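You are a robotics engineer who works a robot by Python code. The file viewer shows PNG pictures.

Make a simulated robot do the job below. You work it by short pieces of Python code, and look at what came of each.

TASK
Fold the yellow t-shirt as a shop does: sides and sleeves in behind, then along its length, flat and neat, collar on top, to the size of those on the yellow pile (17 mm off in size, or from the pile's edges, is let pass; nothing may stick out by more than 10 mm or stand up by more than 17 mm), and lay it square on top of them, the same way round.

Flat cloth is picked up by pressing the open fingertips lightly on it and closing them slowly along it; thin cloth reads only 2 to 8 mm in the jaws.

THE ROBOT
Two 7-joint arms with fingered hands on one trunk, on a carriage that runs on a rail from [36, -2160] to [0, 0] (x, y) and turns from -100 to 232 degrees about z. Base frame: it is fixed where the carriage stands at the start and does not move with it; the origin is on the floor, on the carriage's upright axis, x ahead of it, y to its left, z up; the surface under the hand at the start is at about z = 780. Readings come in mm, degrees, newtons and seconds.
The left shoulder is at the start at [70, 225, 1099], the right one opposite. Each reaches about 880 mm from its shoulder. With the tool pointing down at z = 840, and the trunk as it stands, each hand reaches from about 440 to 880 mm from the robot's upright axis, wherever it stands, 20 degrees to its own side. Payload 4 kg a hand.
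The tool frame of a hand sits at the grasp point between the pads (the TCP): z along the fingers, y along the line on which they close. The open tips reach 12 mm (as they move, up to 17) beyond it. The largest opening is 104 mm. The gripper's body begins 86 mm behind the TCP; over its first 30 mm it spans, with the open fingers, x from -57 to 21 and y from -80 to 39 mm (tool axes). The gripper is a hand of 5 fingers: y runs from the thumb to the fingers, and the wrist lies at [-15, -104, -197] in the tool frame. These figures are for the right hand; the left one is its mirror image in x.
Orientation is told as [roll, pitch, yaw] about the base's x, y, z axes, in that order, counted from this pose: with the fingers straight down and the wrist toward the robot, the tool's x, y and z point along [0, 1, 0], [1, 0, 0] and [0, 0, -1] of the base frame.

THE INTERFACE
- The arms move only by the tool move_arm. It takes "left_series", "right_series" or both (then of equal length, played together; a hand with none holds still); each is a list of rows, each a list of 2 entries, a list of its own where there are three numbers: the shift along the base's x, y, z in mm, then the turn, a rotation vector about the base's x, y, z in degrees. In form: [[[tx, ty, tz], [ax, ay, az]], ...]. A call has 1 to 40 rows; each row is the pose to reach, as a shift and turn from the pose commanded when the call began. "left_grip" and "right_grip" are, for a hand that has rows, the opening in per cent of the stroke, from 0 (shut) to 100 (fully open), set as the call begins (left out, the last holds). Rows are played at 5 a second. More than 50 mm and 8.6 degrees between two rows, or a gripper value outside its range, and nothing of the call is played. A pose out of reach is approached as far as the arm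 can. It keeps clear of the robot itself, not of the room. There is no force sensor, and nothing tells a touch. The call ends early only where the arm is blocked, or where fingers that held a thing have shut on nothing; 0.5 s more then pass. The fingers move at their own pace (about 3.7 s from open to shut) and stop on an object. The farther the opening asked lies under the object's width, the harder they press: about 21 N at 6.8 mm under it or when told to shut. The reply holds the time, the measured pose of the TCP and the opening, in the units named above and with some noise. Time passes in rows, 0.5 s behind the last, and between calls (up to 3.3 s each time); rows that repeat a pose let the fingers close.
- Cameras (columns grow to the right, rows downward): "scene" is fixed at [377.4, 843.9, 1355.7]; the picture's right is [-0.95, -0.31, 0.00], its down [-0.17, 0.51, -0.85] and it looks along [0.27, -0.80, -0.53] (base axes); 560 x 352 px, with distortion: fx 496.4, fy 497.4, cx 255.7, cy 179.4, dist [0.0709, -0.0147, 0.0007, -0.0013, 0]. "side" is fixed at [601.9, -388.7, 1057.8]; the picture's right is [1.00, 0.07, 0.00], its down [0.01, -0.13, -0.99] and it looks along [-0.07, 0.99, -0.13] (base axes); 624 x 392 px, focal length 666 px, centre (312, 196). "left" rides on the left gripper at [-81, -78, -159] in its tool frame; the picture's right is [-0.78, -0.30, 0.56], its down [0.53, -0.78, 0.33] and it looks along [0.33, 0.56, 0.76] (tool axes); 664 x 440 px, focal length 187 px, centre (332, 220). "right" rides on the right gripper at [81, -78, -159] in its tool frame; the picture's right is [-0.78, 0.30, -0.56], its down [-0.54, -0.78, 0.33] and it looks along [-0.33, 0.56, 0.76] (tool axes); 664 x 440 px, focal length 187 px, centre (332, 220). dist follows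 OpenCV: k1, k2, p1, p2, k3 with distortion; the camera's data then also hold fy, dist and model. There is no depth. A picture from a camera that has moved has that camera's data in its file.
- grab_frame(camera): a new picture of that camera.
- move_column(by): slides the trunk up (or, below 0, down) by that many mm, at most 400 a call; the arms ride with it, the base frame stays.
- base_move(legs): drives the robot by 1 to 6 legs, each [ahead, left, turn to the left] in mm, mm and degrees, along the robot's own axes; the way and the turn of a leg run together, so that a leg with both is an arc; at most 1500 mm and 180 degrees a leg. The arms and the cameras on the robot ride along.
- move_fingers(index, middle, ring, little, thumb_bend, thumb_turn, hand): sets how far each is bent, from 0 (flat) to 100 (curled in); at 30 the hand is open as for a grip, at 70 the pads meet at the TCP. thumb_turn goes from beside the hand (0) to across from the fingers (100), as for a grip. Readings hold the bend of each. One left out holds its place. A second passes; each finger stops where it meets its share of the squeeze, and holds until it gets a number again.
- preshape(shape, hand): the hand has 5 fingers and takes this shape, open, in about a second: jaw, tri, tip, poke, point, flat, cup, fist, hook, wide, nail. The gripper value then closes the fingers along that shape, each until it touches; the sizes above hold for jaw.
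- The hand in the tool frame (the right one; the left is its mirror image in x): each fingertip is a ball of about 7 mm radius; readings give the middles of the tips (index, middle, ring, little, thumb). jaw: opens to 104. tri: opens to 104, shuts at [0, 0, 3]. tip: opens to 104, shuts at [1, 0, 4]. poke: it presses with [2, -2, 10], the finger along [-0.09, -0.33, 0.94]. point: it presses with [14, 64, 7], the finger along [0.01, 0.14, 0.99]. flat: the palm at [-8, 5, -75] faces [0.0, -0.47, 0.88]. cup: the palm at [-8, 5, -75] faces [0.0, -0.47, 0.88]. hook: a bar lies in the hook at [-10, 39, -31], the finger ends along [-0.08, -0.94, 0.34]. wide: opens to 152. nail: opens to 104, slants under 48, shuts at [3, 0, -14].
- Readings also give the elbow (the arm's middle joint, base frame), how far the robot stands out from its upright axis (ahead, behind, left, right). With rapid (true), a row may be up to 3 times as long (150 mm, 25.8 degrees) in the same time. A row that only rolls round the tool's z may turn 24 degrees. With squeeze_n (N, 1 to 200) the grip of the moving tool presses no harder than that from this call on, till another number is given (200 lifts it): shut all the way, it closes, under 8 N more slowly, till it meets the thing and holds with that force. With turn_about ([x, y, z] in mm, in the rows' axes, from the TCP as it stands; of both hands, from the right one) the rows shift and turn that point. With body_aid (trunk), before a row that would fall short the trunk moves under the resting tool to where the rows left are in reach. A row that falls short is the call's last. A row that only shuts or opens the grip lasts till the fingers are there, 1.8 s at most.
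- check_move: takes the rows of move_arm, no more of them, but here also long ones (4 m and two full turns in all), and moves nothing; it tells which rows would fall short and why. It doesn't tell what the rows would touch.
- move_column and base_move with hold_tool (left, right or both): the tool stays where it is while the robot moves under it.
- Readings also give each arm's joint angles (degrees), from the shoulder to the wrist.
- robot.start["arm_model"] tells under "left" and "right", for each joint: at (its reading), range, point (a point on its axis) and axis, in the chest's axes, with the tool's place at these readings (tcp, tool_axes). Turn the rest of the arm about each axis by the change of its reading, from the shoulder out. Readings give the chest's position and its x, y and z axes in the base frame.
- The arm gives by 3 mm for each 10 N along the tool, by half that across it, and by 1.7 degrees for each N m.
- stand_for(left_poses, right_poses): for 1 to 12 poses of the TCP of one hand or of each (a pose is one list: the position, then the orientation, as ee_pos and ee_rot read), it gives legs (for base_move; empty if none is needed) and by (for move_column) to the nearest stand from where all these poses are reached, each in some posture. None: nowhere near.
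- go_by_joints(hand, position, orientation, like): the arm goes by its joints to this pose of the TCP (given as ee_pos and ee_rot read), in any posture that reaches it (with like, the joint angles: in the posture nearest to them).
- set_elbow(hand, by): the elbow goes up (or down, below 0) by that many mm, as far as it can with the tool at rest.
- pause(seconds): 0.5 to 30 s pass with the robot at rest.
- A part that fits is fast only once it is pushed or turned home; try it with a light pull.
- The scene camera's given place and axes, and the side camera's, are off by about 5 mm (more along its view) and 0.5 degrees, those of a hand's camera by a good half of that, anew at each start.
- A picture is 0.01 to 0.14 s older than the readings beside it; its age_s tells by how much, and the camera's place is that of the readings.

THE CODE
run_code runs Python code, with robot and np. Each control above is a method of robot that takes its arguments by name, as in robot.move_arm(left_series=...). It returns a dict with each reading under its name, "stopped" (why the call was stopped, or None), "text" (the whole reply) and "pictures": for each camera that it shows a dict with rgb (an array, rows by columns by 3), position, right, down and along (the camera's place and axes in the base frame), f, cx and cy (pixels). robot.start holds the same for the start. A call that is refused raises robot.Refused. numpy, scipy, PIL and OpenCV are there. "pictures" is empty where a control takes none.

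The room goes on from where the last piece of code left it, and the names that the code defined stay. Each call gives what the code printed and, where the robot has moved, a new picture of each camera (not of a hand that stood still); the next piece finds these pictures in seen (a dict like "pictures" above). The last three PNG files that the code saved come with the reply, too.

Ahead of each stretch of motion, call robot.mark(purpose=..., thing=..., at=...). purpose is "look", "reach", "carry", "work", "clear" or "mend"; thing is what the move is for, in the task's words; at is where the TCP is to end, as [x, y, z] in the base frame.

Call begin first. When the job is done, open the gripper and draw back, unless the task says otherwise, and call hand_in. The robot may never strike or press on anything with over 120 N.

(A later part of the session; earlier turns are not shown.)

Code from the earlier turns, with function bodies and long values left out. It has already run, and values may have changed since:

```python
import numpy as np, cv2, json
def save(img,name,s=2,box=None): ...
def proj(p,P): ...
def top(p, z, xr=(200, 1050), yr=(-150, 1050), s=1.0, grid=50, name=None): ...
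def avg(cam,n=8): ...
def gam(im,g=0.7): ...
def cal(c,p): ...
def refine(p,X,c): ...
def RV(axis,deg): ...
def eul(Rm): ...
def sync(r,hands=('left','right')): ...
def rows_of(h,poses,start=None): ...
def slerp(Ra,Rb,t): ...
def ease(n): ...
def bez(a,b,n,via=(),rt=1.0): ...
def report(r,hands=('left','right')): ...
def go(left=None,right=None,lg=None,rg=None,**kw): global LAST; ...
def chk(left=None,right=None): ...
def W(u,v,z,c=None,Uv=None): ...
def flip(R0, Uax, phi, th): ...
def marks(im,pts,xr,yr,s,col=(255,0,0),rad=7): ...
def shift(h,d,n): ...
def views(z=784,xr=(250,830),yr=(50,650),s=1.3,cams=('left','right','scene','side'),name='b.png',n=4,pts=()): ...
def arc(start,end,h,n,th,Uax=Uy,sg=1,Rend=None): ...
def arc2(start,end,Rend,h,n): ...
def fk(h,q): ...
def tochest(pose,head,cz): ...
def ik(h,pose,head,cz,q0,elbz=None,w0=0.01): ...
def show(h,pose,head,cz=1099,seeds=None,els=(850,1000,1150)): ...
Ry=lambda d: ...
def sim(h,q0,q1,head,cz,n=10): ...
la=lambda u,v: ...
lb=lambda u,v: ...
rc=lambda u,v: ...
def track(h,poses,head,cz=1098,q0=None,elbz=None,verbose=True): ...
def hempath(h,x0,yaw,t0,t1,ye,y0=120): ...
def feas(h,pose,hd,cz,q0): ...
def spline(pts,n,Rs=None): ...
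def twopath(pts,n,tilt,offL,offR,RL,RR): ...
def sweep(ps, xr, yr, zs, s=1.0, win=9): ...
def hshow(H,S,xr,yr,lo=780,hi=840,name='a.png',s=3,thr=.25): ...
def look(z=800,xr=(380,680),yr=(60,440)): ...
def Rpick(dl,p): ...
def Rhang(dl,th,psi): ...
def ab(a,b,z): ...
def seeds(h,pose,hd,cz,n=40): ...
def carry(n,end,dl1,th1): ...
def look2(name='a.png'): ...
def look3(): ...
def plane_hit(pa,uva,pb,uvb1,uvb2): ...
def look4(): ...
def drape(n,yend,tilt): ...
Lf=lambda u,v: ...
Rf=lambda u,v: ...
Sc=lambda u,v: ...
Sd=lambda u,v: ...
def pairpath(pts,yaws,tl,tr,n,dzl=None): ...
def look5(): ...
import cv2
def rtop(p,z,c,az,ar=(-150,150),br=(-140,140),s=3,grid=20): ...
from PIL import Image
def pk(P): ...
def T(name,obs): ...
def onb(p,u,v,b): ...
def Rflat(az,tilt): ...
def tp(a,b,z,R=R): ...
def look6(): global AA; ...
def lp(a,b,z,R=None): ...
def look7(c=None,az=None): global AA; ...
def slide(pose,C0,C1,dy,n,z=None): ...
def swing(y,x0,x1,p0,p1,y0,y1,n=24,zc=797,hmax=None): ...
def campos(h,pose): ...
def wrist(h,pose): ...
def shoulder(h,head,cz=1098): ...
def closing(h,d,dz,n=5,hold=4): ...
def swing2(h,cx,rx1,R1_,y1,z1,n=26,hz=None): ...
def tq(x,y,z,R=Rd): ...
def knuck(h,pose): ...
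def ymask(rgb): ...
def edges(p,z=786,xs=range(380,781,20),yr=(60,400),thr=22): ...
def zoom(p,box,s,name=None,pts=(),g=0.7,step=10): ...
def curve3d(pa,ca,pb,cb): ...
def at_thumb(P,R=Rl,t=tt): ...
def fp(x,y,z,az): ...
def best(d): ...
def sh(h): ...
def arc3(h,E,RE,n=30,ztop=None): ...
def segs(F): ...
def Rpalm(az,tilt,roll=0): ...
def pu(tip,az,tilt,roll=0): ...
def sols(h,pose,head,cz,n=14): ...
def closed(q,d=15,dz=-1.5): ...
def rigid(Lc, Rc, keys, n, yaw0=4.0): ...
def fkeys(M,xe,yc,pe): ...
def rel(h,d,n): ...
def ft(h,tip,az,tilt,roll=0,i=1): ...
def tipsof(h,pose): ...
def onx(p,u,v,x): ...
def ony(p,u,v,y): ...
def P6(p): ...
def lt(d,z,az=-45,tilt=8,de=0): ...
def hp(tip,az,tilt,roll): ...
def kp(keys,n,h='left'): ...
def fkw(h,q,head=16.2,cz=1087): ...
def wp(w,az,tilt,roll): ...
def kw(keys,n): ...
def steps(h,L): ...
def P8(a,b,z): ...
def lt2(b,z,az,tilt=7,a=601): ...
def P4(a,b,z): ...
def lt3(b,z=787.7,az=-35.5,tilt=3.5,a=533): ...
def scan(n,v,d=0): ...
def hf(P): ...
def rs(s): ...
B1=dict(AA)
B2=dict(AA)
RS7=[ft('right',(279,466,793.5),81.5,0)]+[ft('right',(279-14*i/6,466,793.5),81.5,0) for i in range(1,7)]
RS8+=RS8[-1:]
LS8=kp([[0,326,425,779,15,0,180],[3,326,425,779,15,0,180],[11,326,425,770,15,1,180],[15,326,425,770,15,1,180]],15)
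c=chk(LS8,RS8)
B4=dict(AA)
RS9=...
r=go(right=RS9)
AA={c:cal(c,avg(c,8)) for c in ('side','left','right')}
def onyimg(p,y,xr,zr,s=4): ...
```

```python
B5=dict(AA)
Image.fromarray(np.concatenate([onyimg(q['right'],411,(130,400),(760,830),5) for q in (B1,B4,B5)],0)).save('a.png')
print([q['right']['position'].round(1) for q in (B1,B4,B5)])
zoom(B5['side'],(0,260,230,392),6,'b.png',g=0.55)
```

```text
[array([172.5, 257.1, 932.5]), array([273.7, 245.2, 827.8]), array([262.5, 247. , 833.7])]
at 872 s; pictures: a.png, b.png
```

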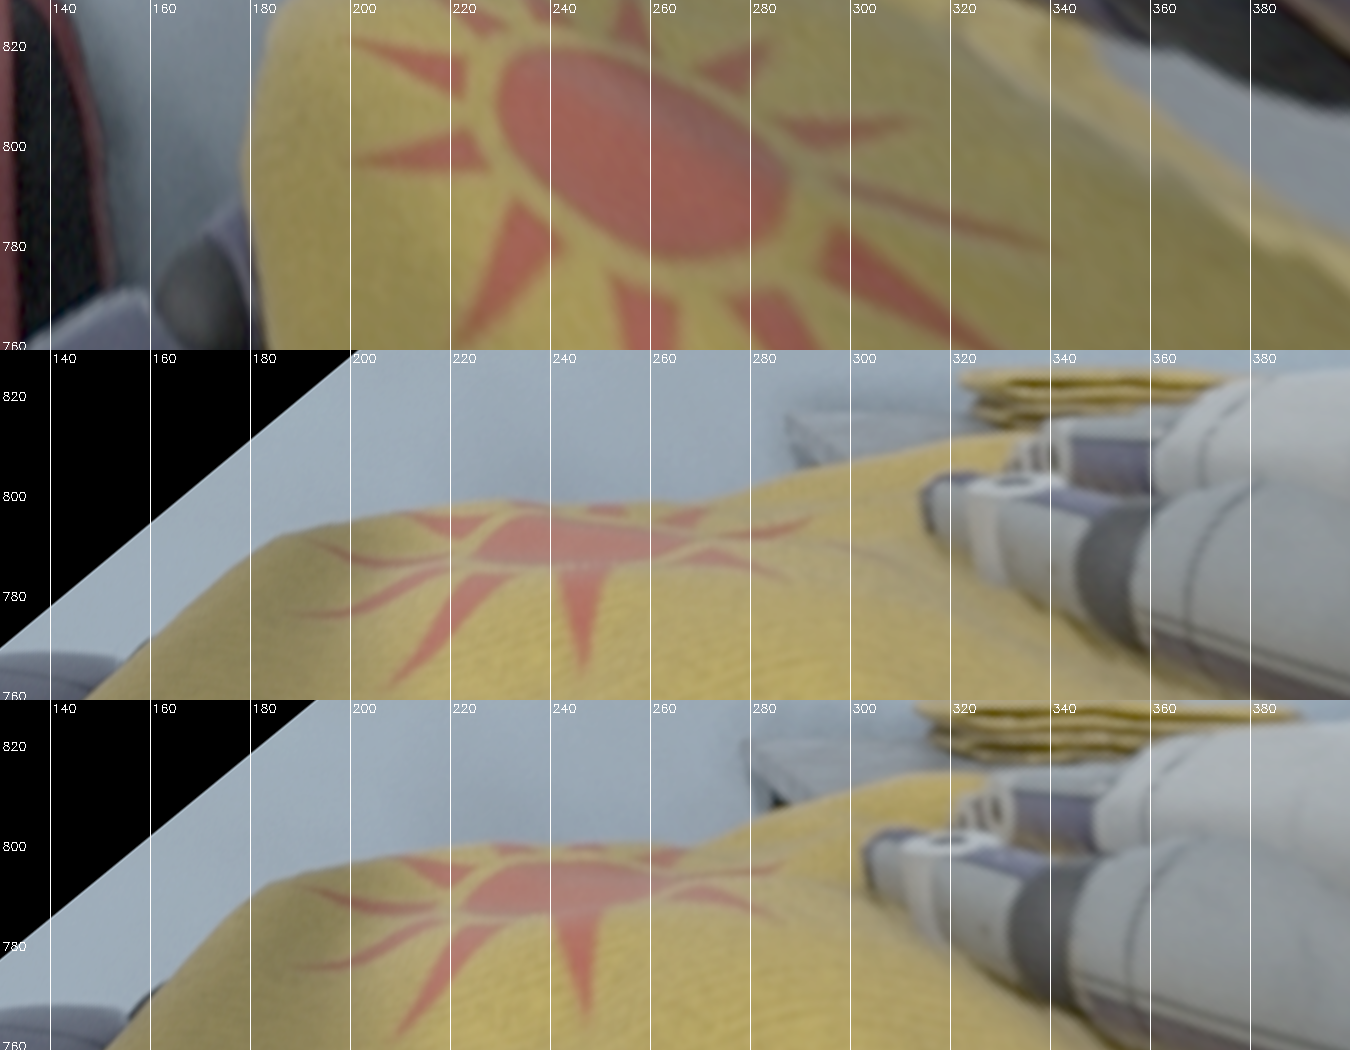

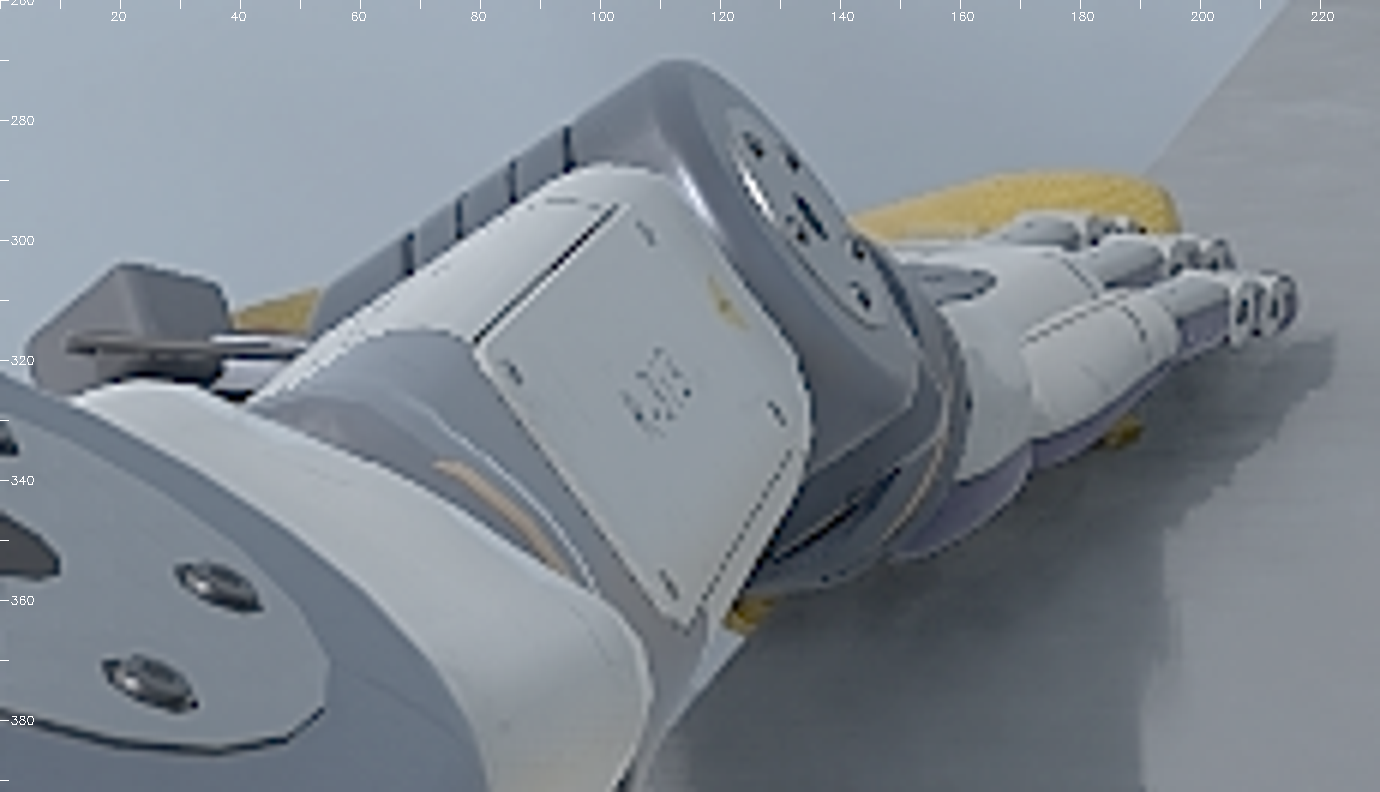

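```python
RSa=kp([[0,368,470,789,87,2.4,0],[3,365,470,818,87,2,0],[6,325,468,830,84,1,0],[9,294,466,815,81.5,0.5,0],[12,291,466,793,81.5,0,0],[13,290,466,793,81.5,0,0],[23,262,466,793,81.5,0,0]],23,'right')
LSa=kp([[0,326,425,770,15,1,180],[3,326,425,770,15,1,180],[9,323,425,779,15,0,180],[23,323,425,779,15,0,180]],23)
c=chk(LSa,RSa)
if 'every row is in reach' in c['text']:
    r=go(LSa,RSa)
    AA={c:cal(c,avg(c,8)) for c in ('side','left','right')}
    save(gam(AA['right']['rgb']),'a.png',2)
    zoom(AA['side'],(0,260,230,392),6,'b.png',g=0.55)
    Image.fromarray(np.concatenate([zoom(B5['left'],(240,110,400,310),4,g=.45),zoom(AA['left'],(240,110,400,310),4,g=.45)],1)).save('c.png')
```

```text
every row is in reach
left fingertips at the last pose, as now bent (base frame): [[306.0, 445.0, 778.0], [323.0, 426.0, 778.0], [320.0, 402.0, 777.0], [301.0, 374.0, 779.0], [254.0, 461.0, 777.0]]
right fingertips at the last pose, as now bent (base frame): [[237.0, 458.0, 795.0], [261.0, 466.0, 796.0], [281.0, 454.0, 795.0], [299.0, 425.0, 795.0], [202.0, 417.0, 796.0]]
["left joints allow a turn about the tool's z of: [10.0, -130.0]", "right joints allow a turn about the tool's z of: [20.0, -60.0]"]
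t 877.5 stopped None chest z 1086.8
left [239.3 414.9 844.7] [179.7, 28.9, 14.8] err [-0.   0.1 -0.7] [-0.4  0.3 -0.1] open 0.0 bend [0.0, 0.0, 0.0, 1.0, 70.0, 0.0]
   tips [[306.6, 444.3, 776.0], [322.8, 424.9, 775.5], [319.4, 402.1, 777.1], [255.0, 461.7, 776.3]] joints [-40.0, -1.3, 18.4, 115.5, -15.0, 41.4, -151.8] elbow [-191.1, 178.0, 814.0]
right [237.9 384.8 728. ] [0.1, -28.4, 81.4] err [-0.1 -0.4  1.4] [-0.1  0.1 -0.1] open 0.0 bend [0.0, 0.0, 0.0, 1.0, 70.0, 0.0]
   tips [[237.7, 457.8, 795.9], [261.9, 466.1, 795.6], [281.9, 454.1, 796.0], [203.3, 418.2, 796.3]] joints [40.6, -2.4, -89.9, 96.4, -1.3, -43.1, 47.3] elbow [332.0, -103.0, 829.0]
at 878 s; pictures: scene, right, left, side, a.png, b.png, c.png
```

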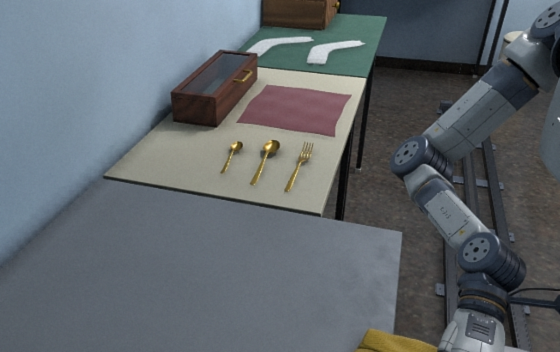

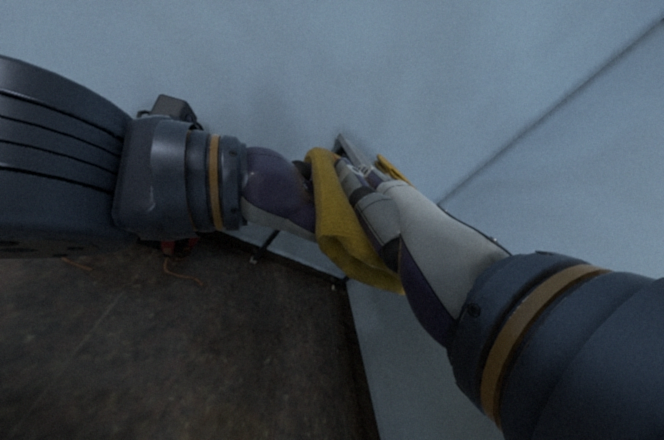

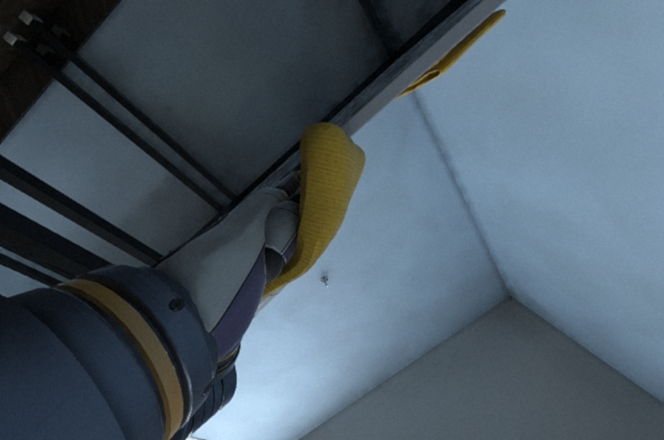

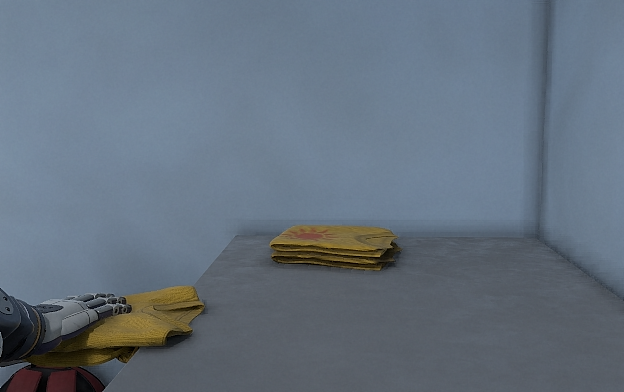

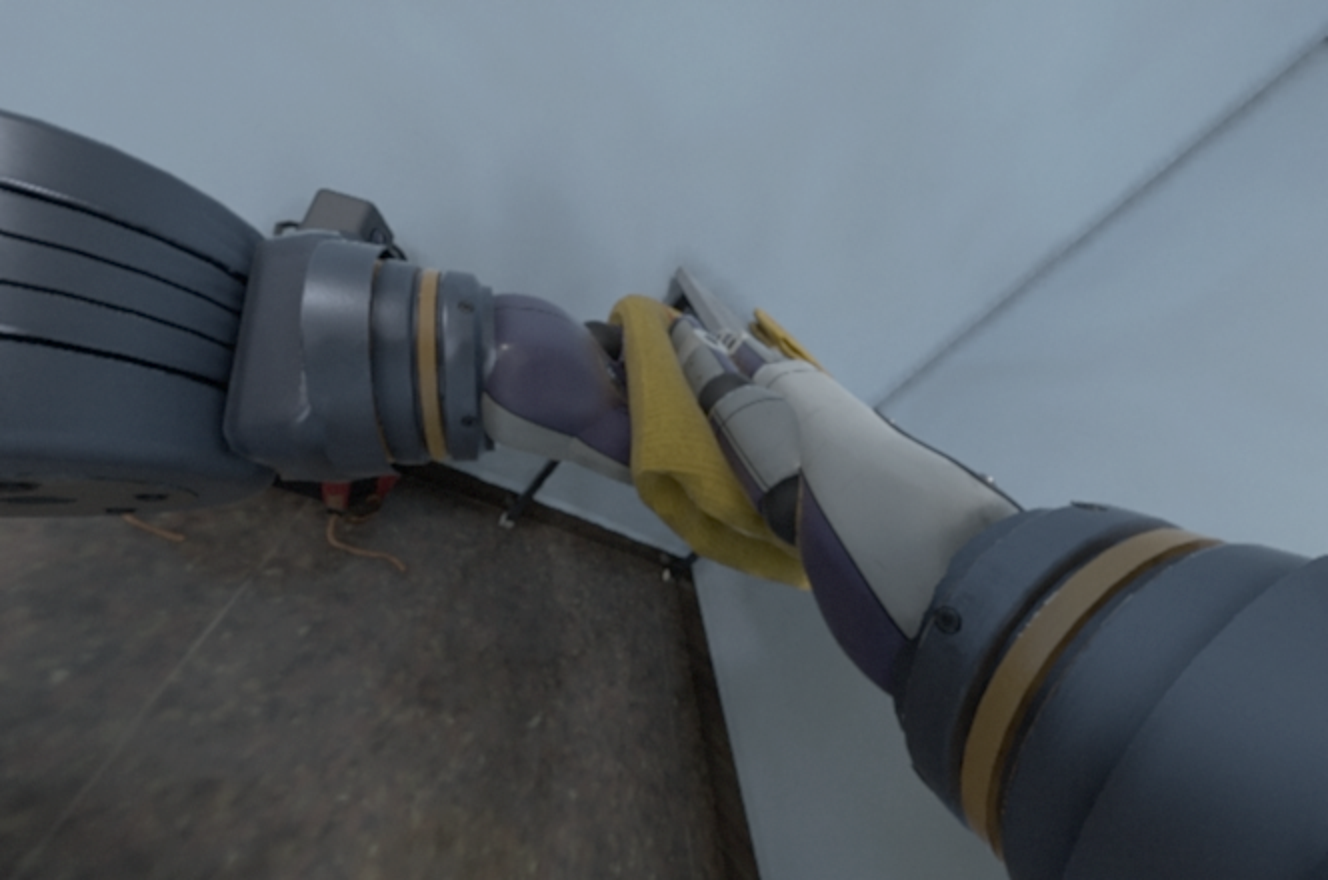

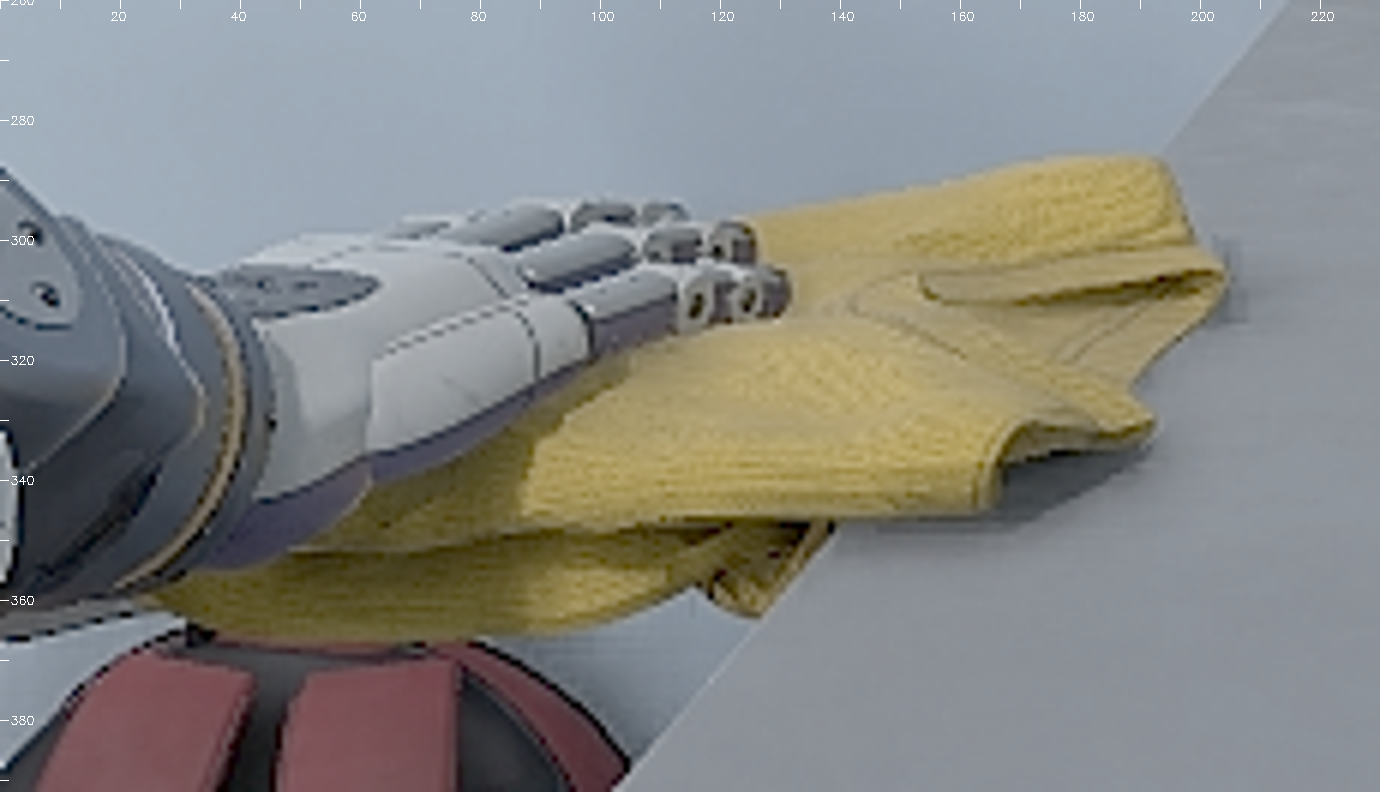

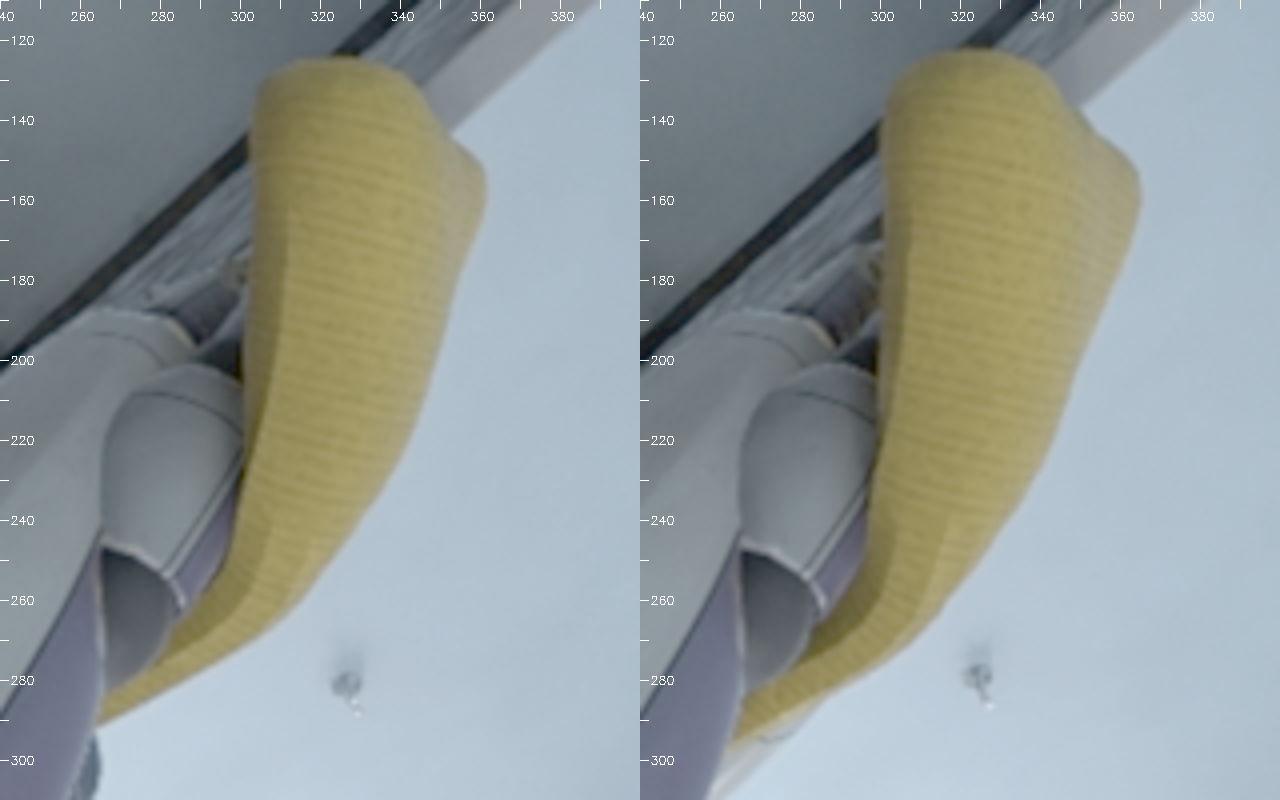

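```python
B6=dict(AA)
RSb=kp([[0,262,466,793,81.5,0,0],[3,264,466,818,81.5,1,0],[8,300,466,875,81.5,6,0]],8,'right')
robot.mark(purpose='clear',thing='folded yellow t-shirt',at=[float(v) for v in RSb[-1][0]])
r=go(right=RSb)
AA={c:cal(c,avg(c,12)) for c in ('side','left','right')}; B7=dict(AA)
zoom(AA['side'],(50,275,230,375),7,'b.png',g=0.55)
zoom(AA['right'],(190,170,410,350),6,'a.png',g=0.55)
Image.fromarray(np.concatenate([top(dict(q['right'],rgb=gam(q['right']['rgb'])),798,(140,450),(290,520),3) for q in (B1,B7)],1)).save('c.png')
```

```text
["right joints allow a turn about the tool's z of: [40.0, -40.0]"]
t 879.6 stopped None chest z 1087.1
right [274.6 378.7 819. ] [0.1, -22.7, 81.4] err [-0.4 -0.1  1.3] [ 0.2  0.1 -0.1] open 0.0 bend [2.0, 0.0, 0.0, 1.0, 70.0, 0.0]
   tips [[275.5, 457.9, 873.1], [299.5, 466.2, 877.9], [319.6, 454.3, 879.2], [241.0, 418.7, 884.1]] joints [59.0, -2.7, -87.3, 102.9, 20.5, -53.8, 47.0] elbow [399.0, -81.0, 913.0]
at 880 s; pictures: scene, right, side, b.png, a.png, c.png
```

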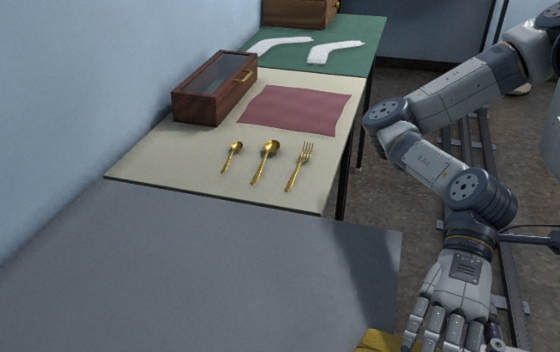

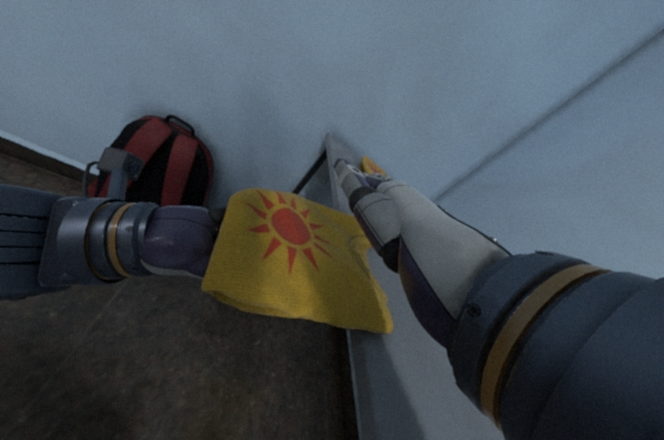

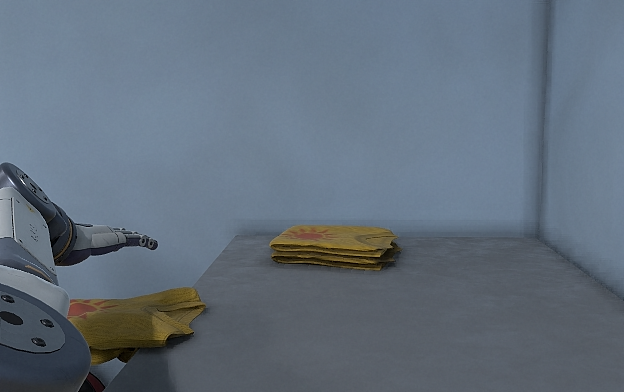

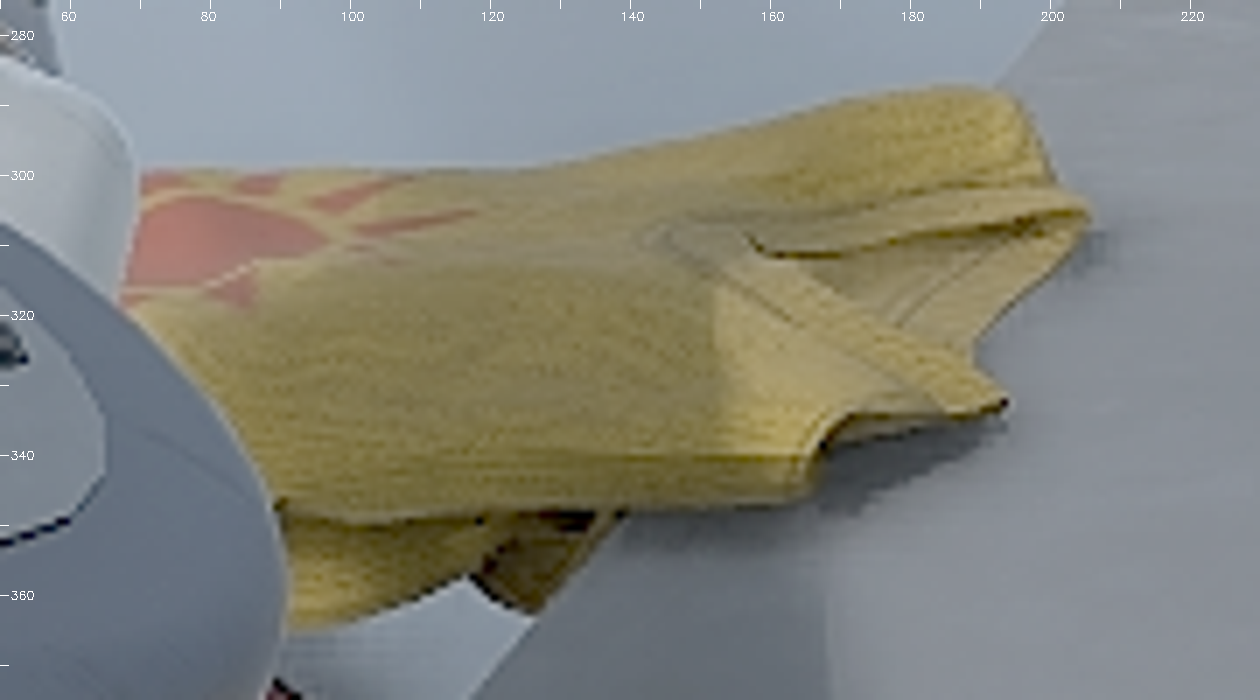

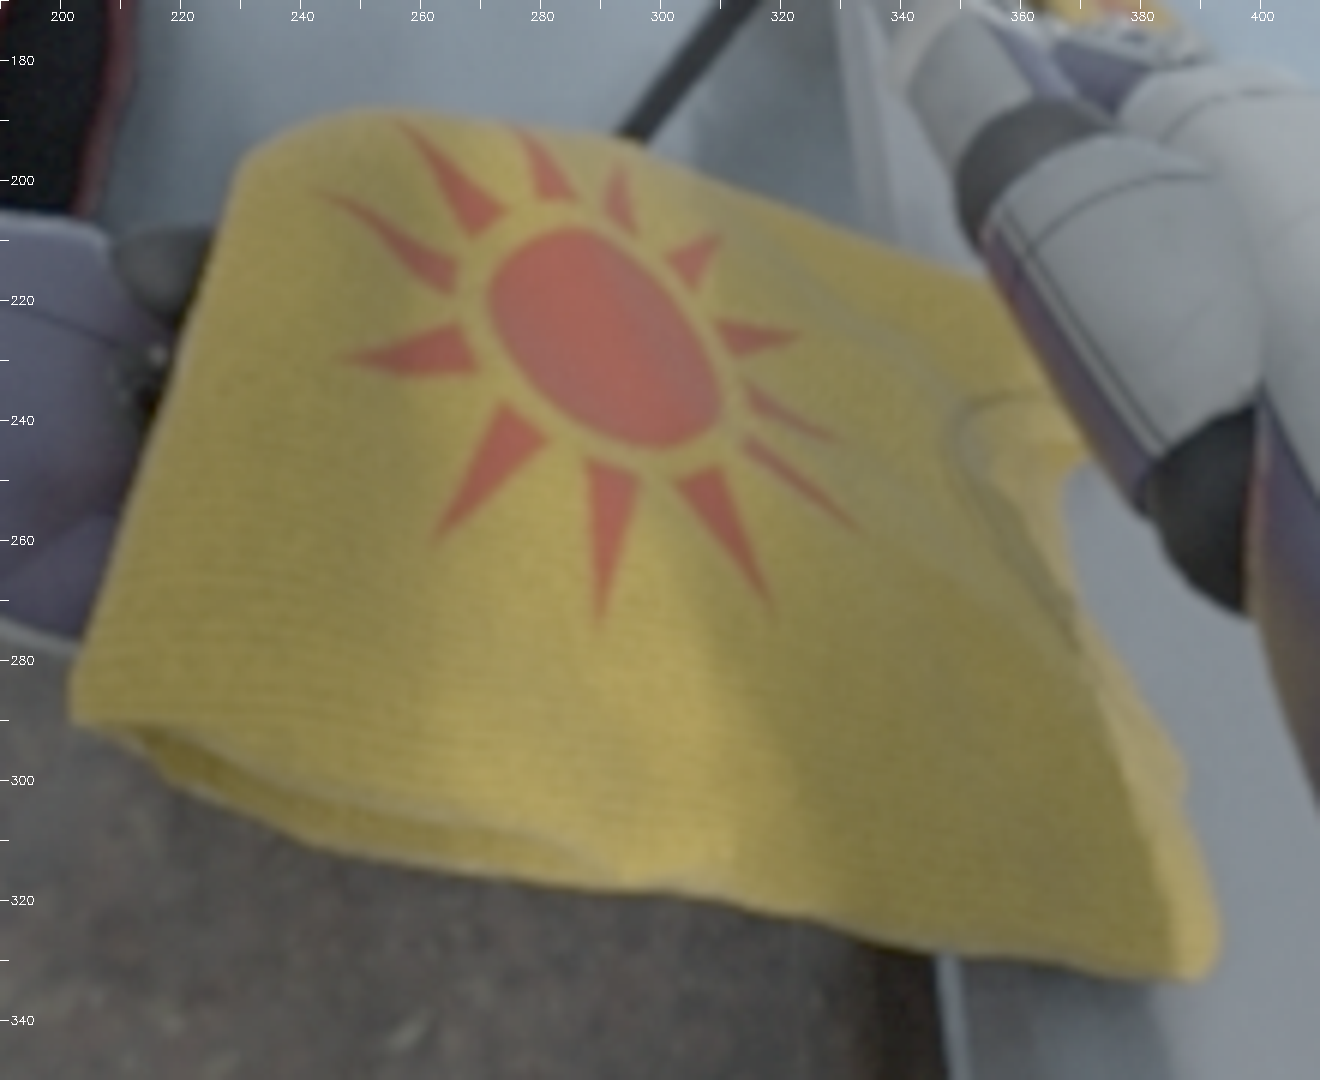

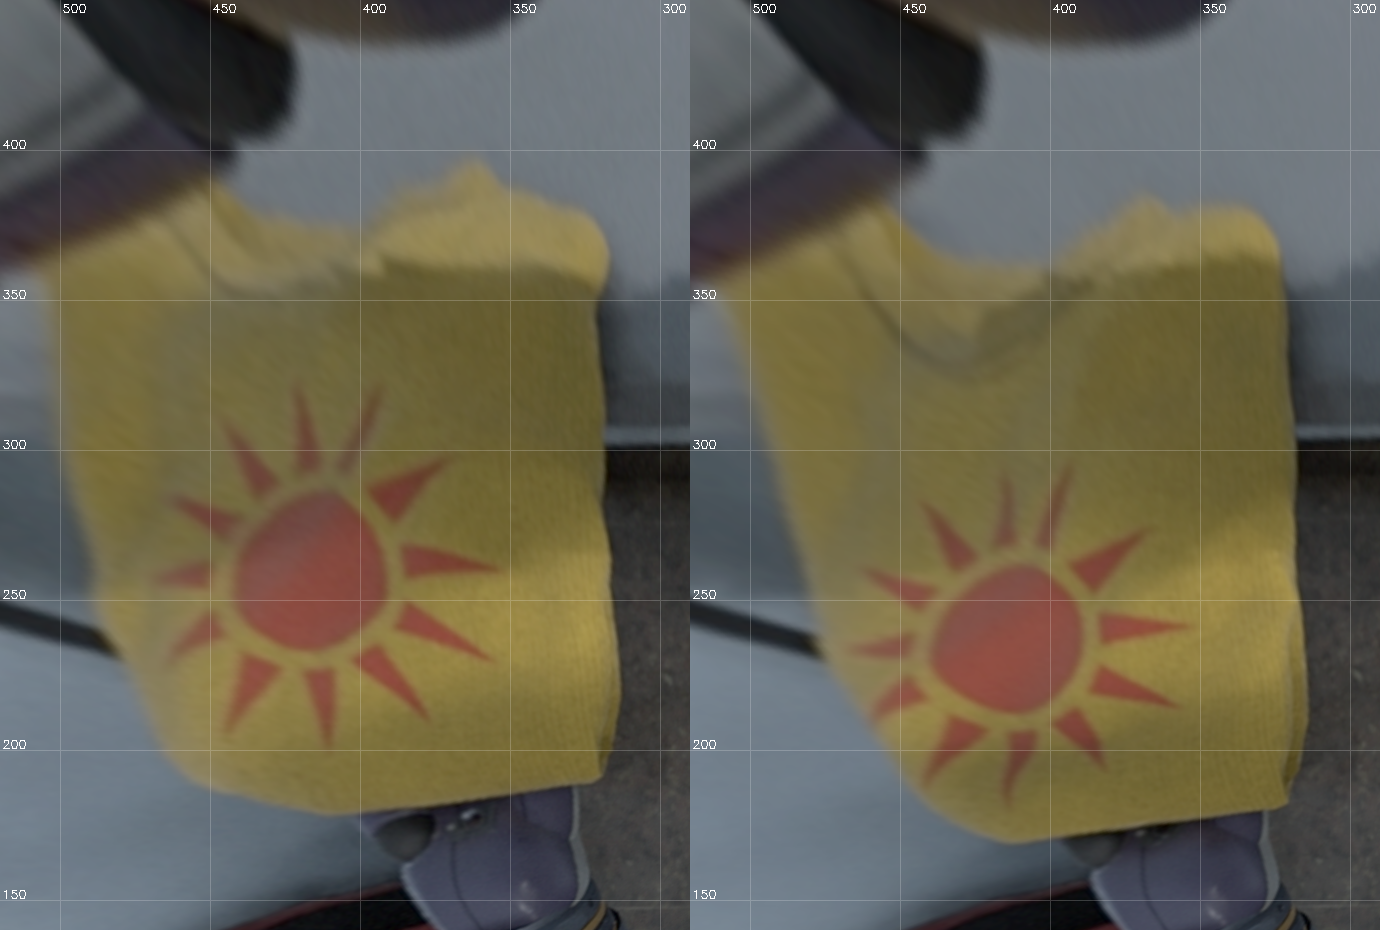

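```python
RSc=kp([[0,300,466,875,81.5,6,0],[4,286,466,820,81.5,1,0],[7,284,466,796,81.5,0,0],[8,284,466,790,81.5,0,0],[9,284,466,790,81.5,0,0],[17,266,466,790,81.5,0,0]],17,'right')
robot.mark(purpose='work',thing='top half of the folded yellow t-shirt, eased back to the length of the pile',at=[float(v) for v in RSc[-1][0]])
r=go(right=RSc); report(r,['left'])
AA={c:cal(c,avg(c,8)) for c in ('side','left','right')}
save(gam(AA['right']['rgb']),'a.png',2)
zoom(AA['side'],(0,260,230,392),6,'b.png',g=0.55)
Image.fromarray(np.concatenate([zoom(B7['left'],(240,110,400,310),4,g=.45),zoom(AA['left'],(240,110,400,310),4,g=.45)],1)).save('c.png')
```

```text
["right joints allow a turn about the tool's z of: [20.0, -70.0]"]
t 883.5 stopped None chest z 1087.1
right [242.7 385.1 725.2] [0.3, -28.7, 81.2] err [ 0.7 -0.1  1.6] [ 0.2  0.2 -0.2] open 96.0 bend [0.0, 0.0, 0.0, 0.0, 70.0, 0.0]
   tips [[242.6, 457.9, 793.7], [267.0, 466.0, 793.2], [287.1, 452.4, 792.1], [208.3, 418.2, 793.7]] joints [42.4, -2.0, -91.6, 95.8, -2.3, -41.9, 50.8] elbow [340.0, -102.0, 837.0]
t 883.5 stopped None chest z 1087.1
left [238.7 415.  843.9] [179.6, 29.1, 14.9] err [-0.6  0.2 -1.5] [-0.5  0.5  0.1] open 96.0 bend [0.0, 0.0, 1.0, 0.0, 32.0, 0.0]
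   tips [[305.2, 444.7, 776.4], [321.9, 426.3, 775.5], [317.1, 401.3, 776.5], [254.0, 461.7, 775.3]] joints [-40.1, -1.3, 18.4, 115.4, -15.0, 41.3, -151.7] elbow [-191.0, 178.0, 815.0]
at 884 s; pictures: scene, right, left, side, a.png, b.png, c.png
```

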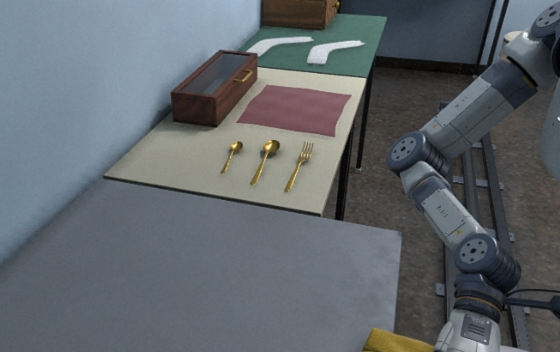

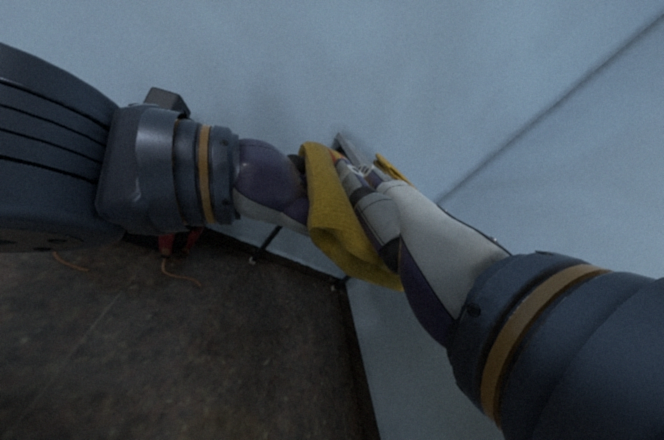

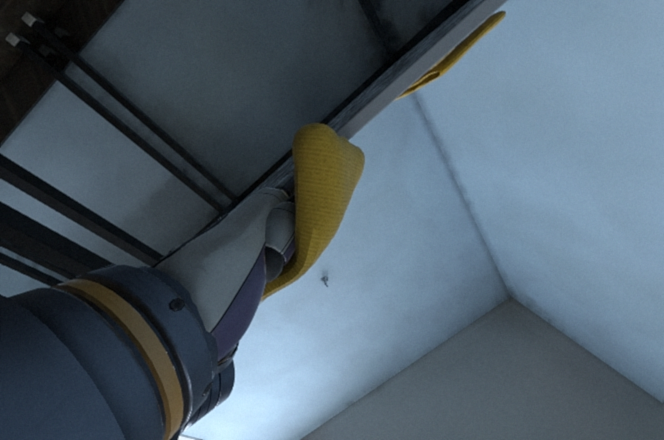

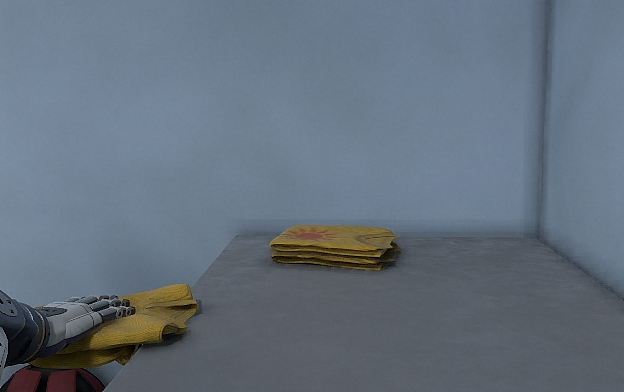

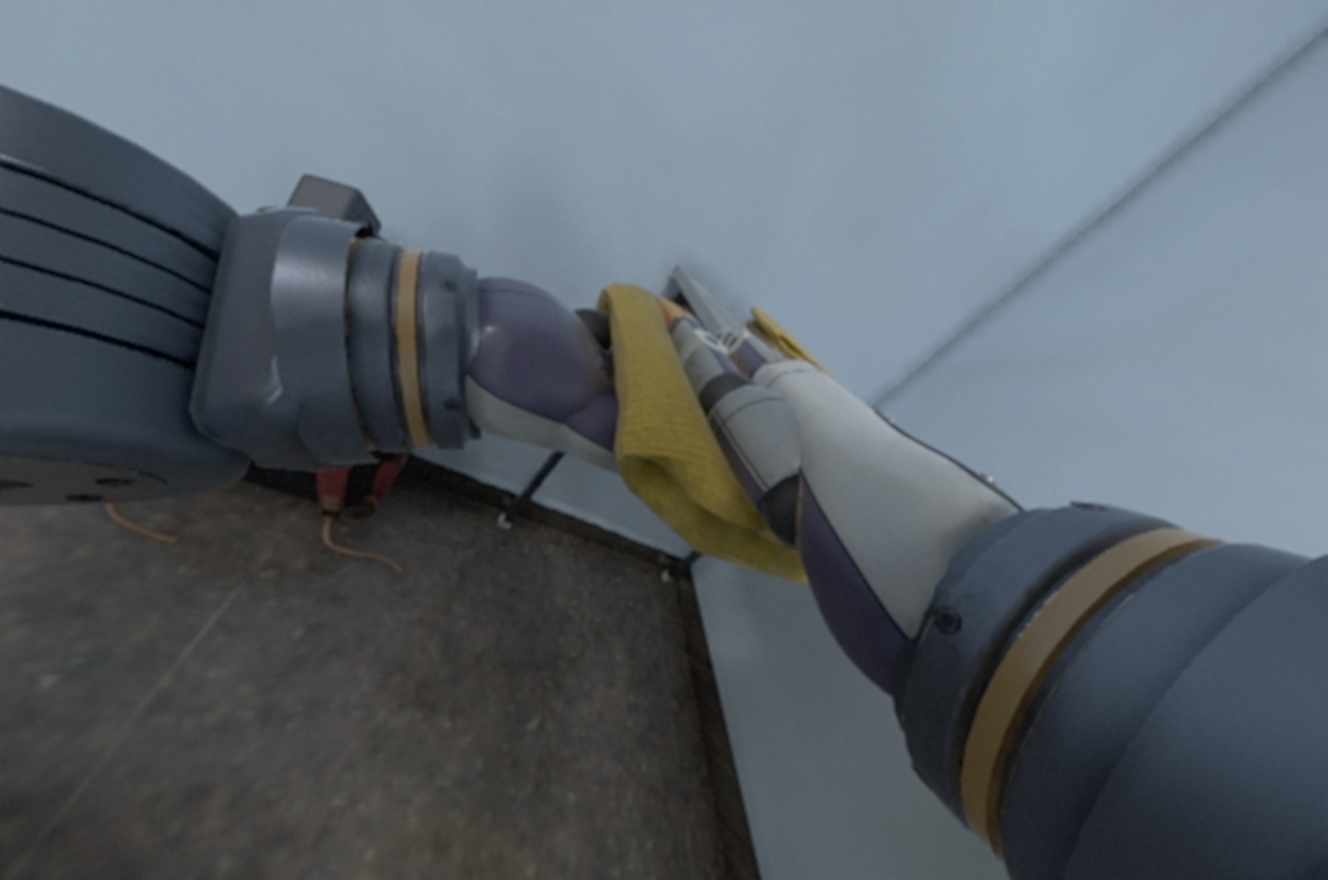

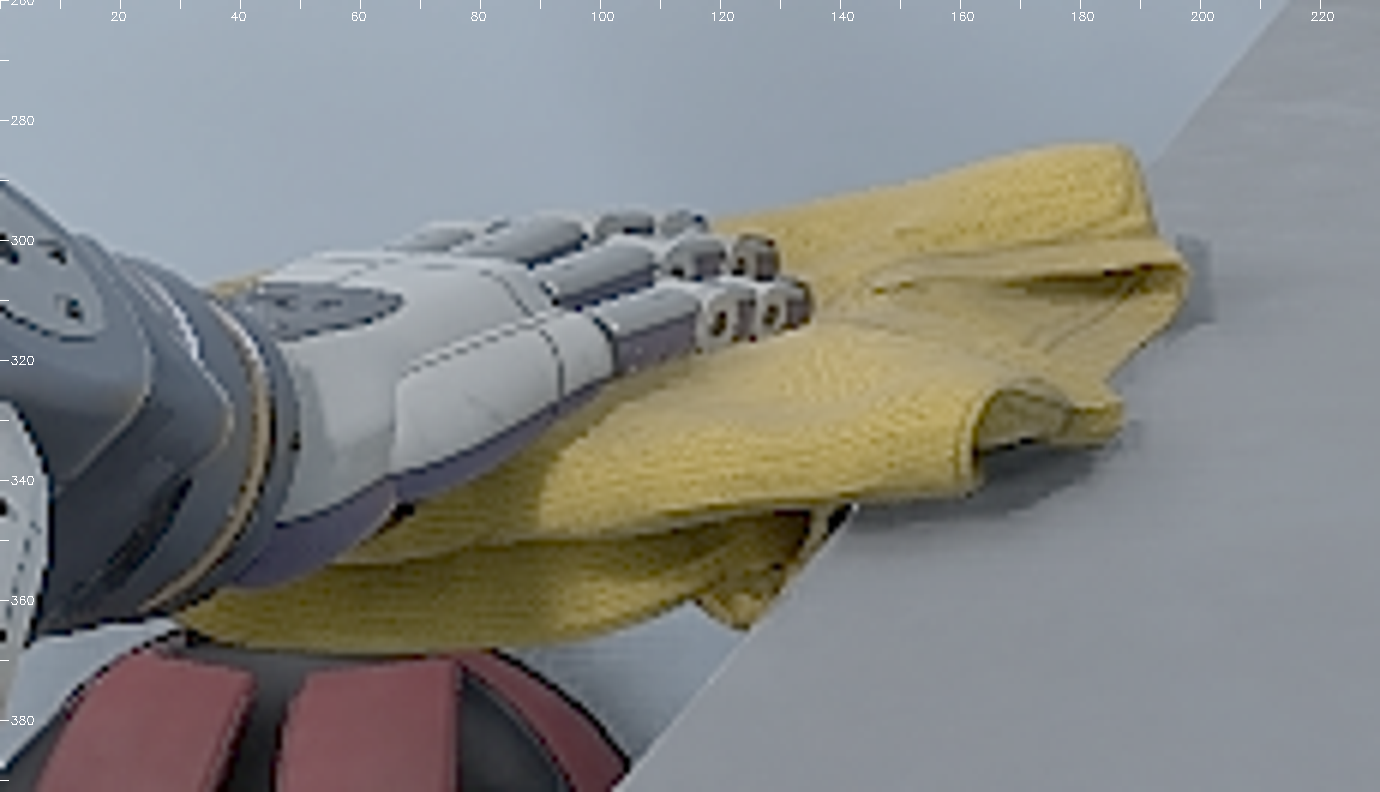

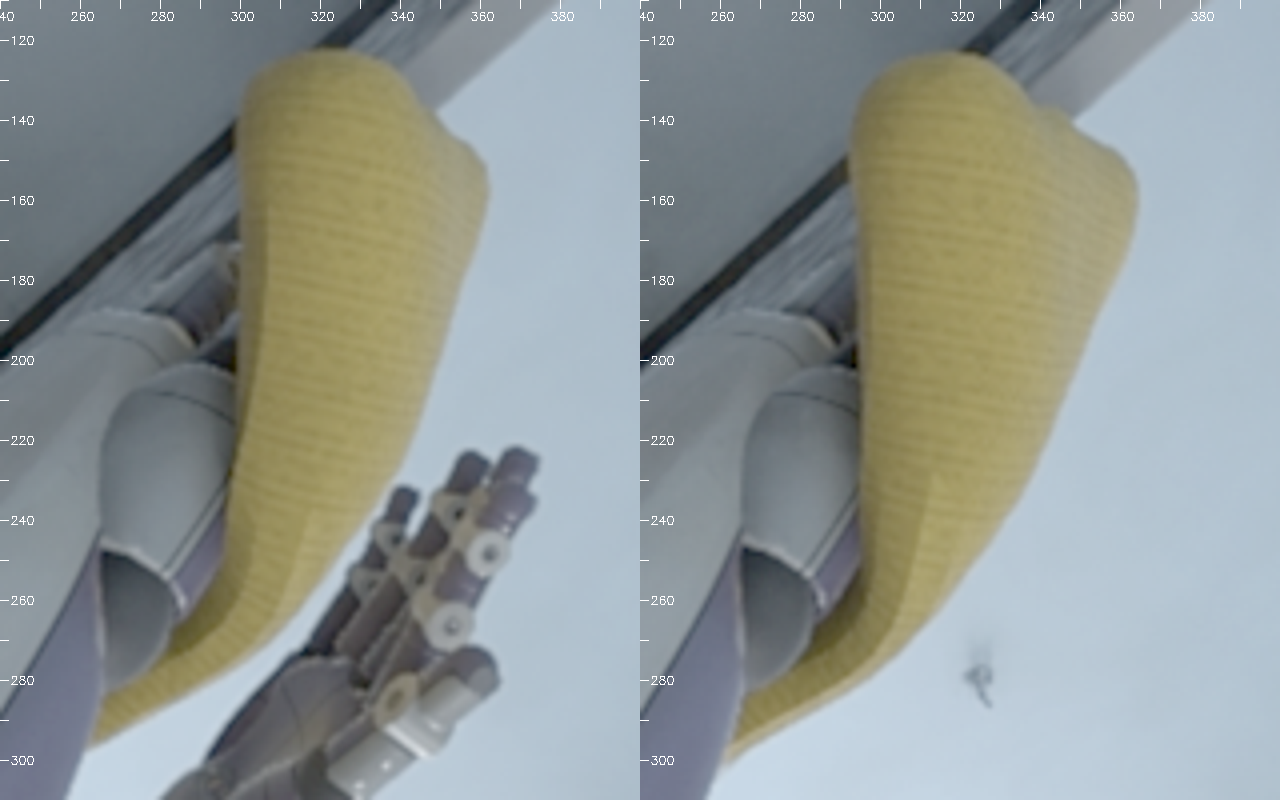

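```python
RSd=kp([[0,266,466,790,81.5,0,0],[4,268,462,835,81.5,1,0],[10,310,440,930,81.5,8,0],[16,345,425,985,81.5,12,0]],16,'right')
LSd=kp([[0,323,425,779,15,0,180],[3,323,425,779,15,0,180],[8,319,427,810,15,-3,180],[16,325,440,875,15,-5,180]],16)
print(steps('left',LSd),steps('right',RSd)); c=chk(LSd,RSd)
if 'every row is in reach' in c['text']:
    robot.mark(purpose='carry',thing='folded yellow t-shirt, to the yellow pile',at=[float(v) for v in hp(ab(470,899,835),4,35,180)[0]])
    r=go(LSd,RSd)
    AA={c:cal(c,avg(c,12)) for c in ('side','left','right')}; B8=dict(AA)
    zoom(AA['side'],(0,190,230,350),6,'b.png',g=0.55)
    zoom(AA['right'],(130,150,420,380),4,'a.png',g=0.55)
    zoom(AA['left'],(220,70,420,310),4,'c.png',g=0.5)
```

```text
(np.float64(9.5), np.float64(0.8)) (np.float64(22.2), np.float64(1.4))
every row is in reach
left fingertips at the last pose, as now bent (base frame): [[308.0, 460.0, 873.0], [325.0, 442.0, 874.0], [321.0, 417.0, 873.0], [304.0, 390.0, 869.0], [256.0, 477.0, 868.0]]
right fingertips at the last pose, as now bent (base frame): [[321.0, 418.0, 989.0], [344.0, 426.0, 987.0], [364.0, 413.0, 989.0], [382.0, 385.0, 994.0], [286.0, 379.0, 999.0]]
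["left joints allow a turn about the tool's z of: [10.0, -360.0]", "right joints allow a turn about the tool's z of: [90.0, -130.0]"]
t 887.5 stopped None chest z 1086.7
left [236.2 428.  933.3] [-179.8, 23.8, 15.0] err [ 0.1 -0.4 -0.5] [ 0.1  0.3 -0.1] open 96.0 bend [1.0, 0.0, 1.0, 0.0, 70.0, 0.0]
   tips [[308.0, 459.7, 871.6], [325.1, 441.2, 872.8], [320.1, 416.2, 872.5], [256.7, 474.3, 867.4]] joints [-40.3, 1.5, 21.8, 127.6, -13.1, 33.9, -147.7] elbow [-197.0, 194.0, 816.0]
right [319.3 331.8 938.3] [0.0, -16.4, 81.4] err [ 0.1 -0.6  0.9] [-0.1  0.  -0.1] open 0.0 bend [1.0, 0.0, 0.0, 0.0, 70.0, 0.0]
   tips [[321.2, 416.1, 984.4], [345.1, 425.2, 986.9], [365.3, 411.6, 988.3], [286.6, 378.7, 999.2]] joints [73.2, 1.9, -74.0, 109.5, 46.0, -66.7, 39.1] elbow [442.0, -98.0, 994.0]
at 888 s; pictures: scene, right, left, side, b.png, a.png, c.png
```

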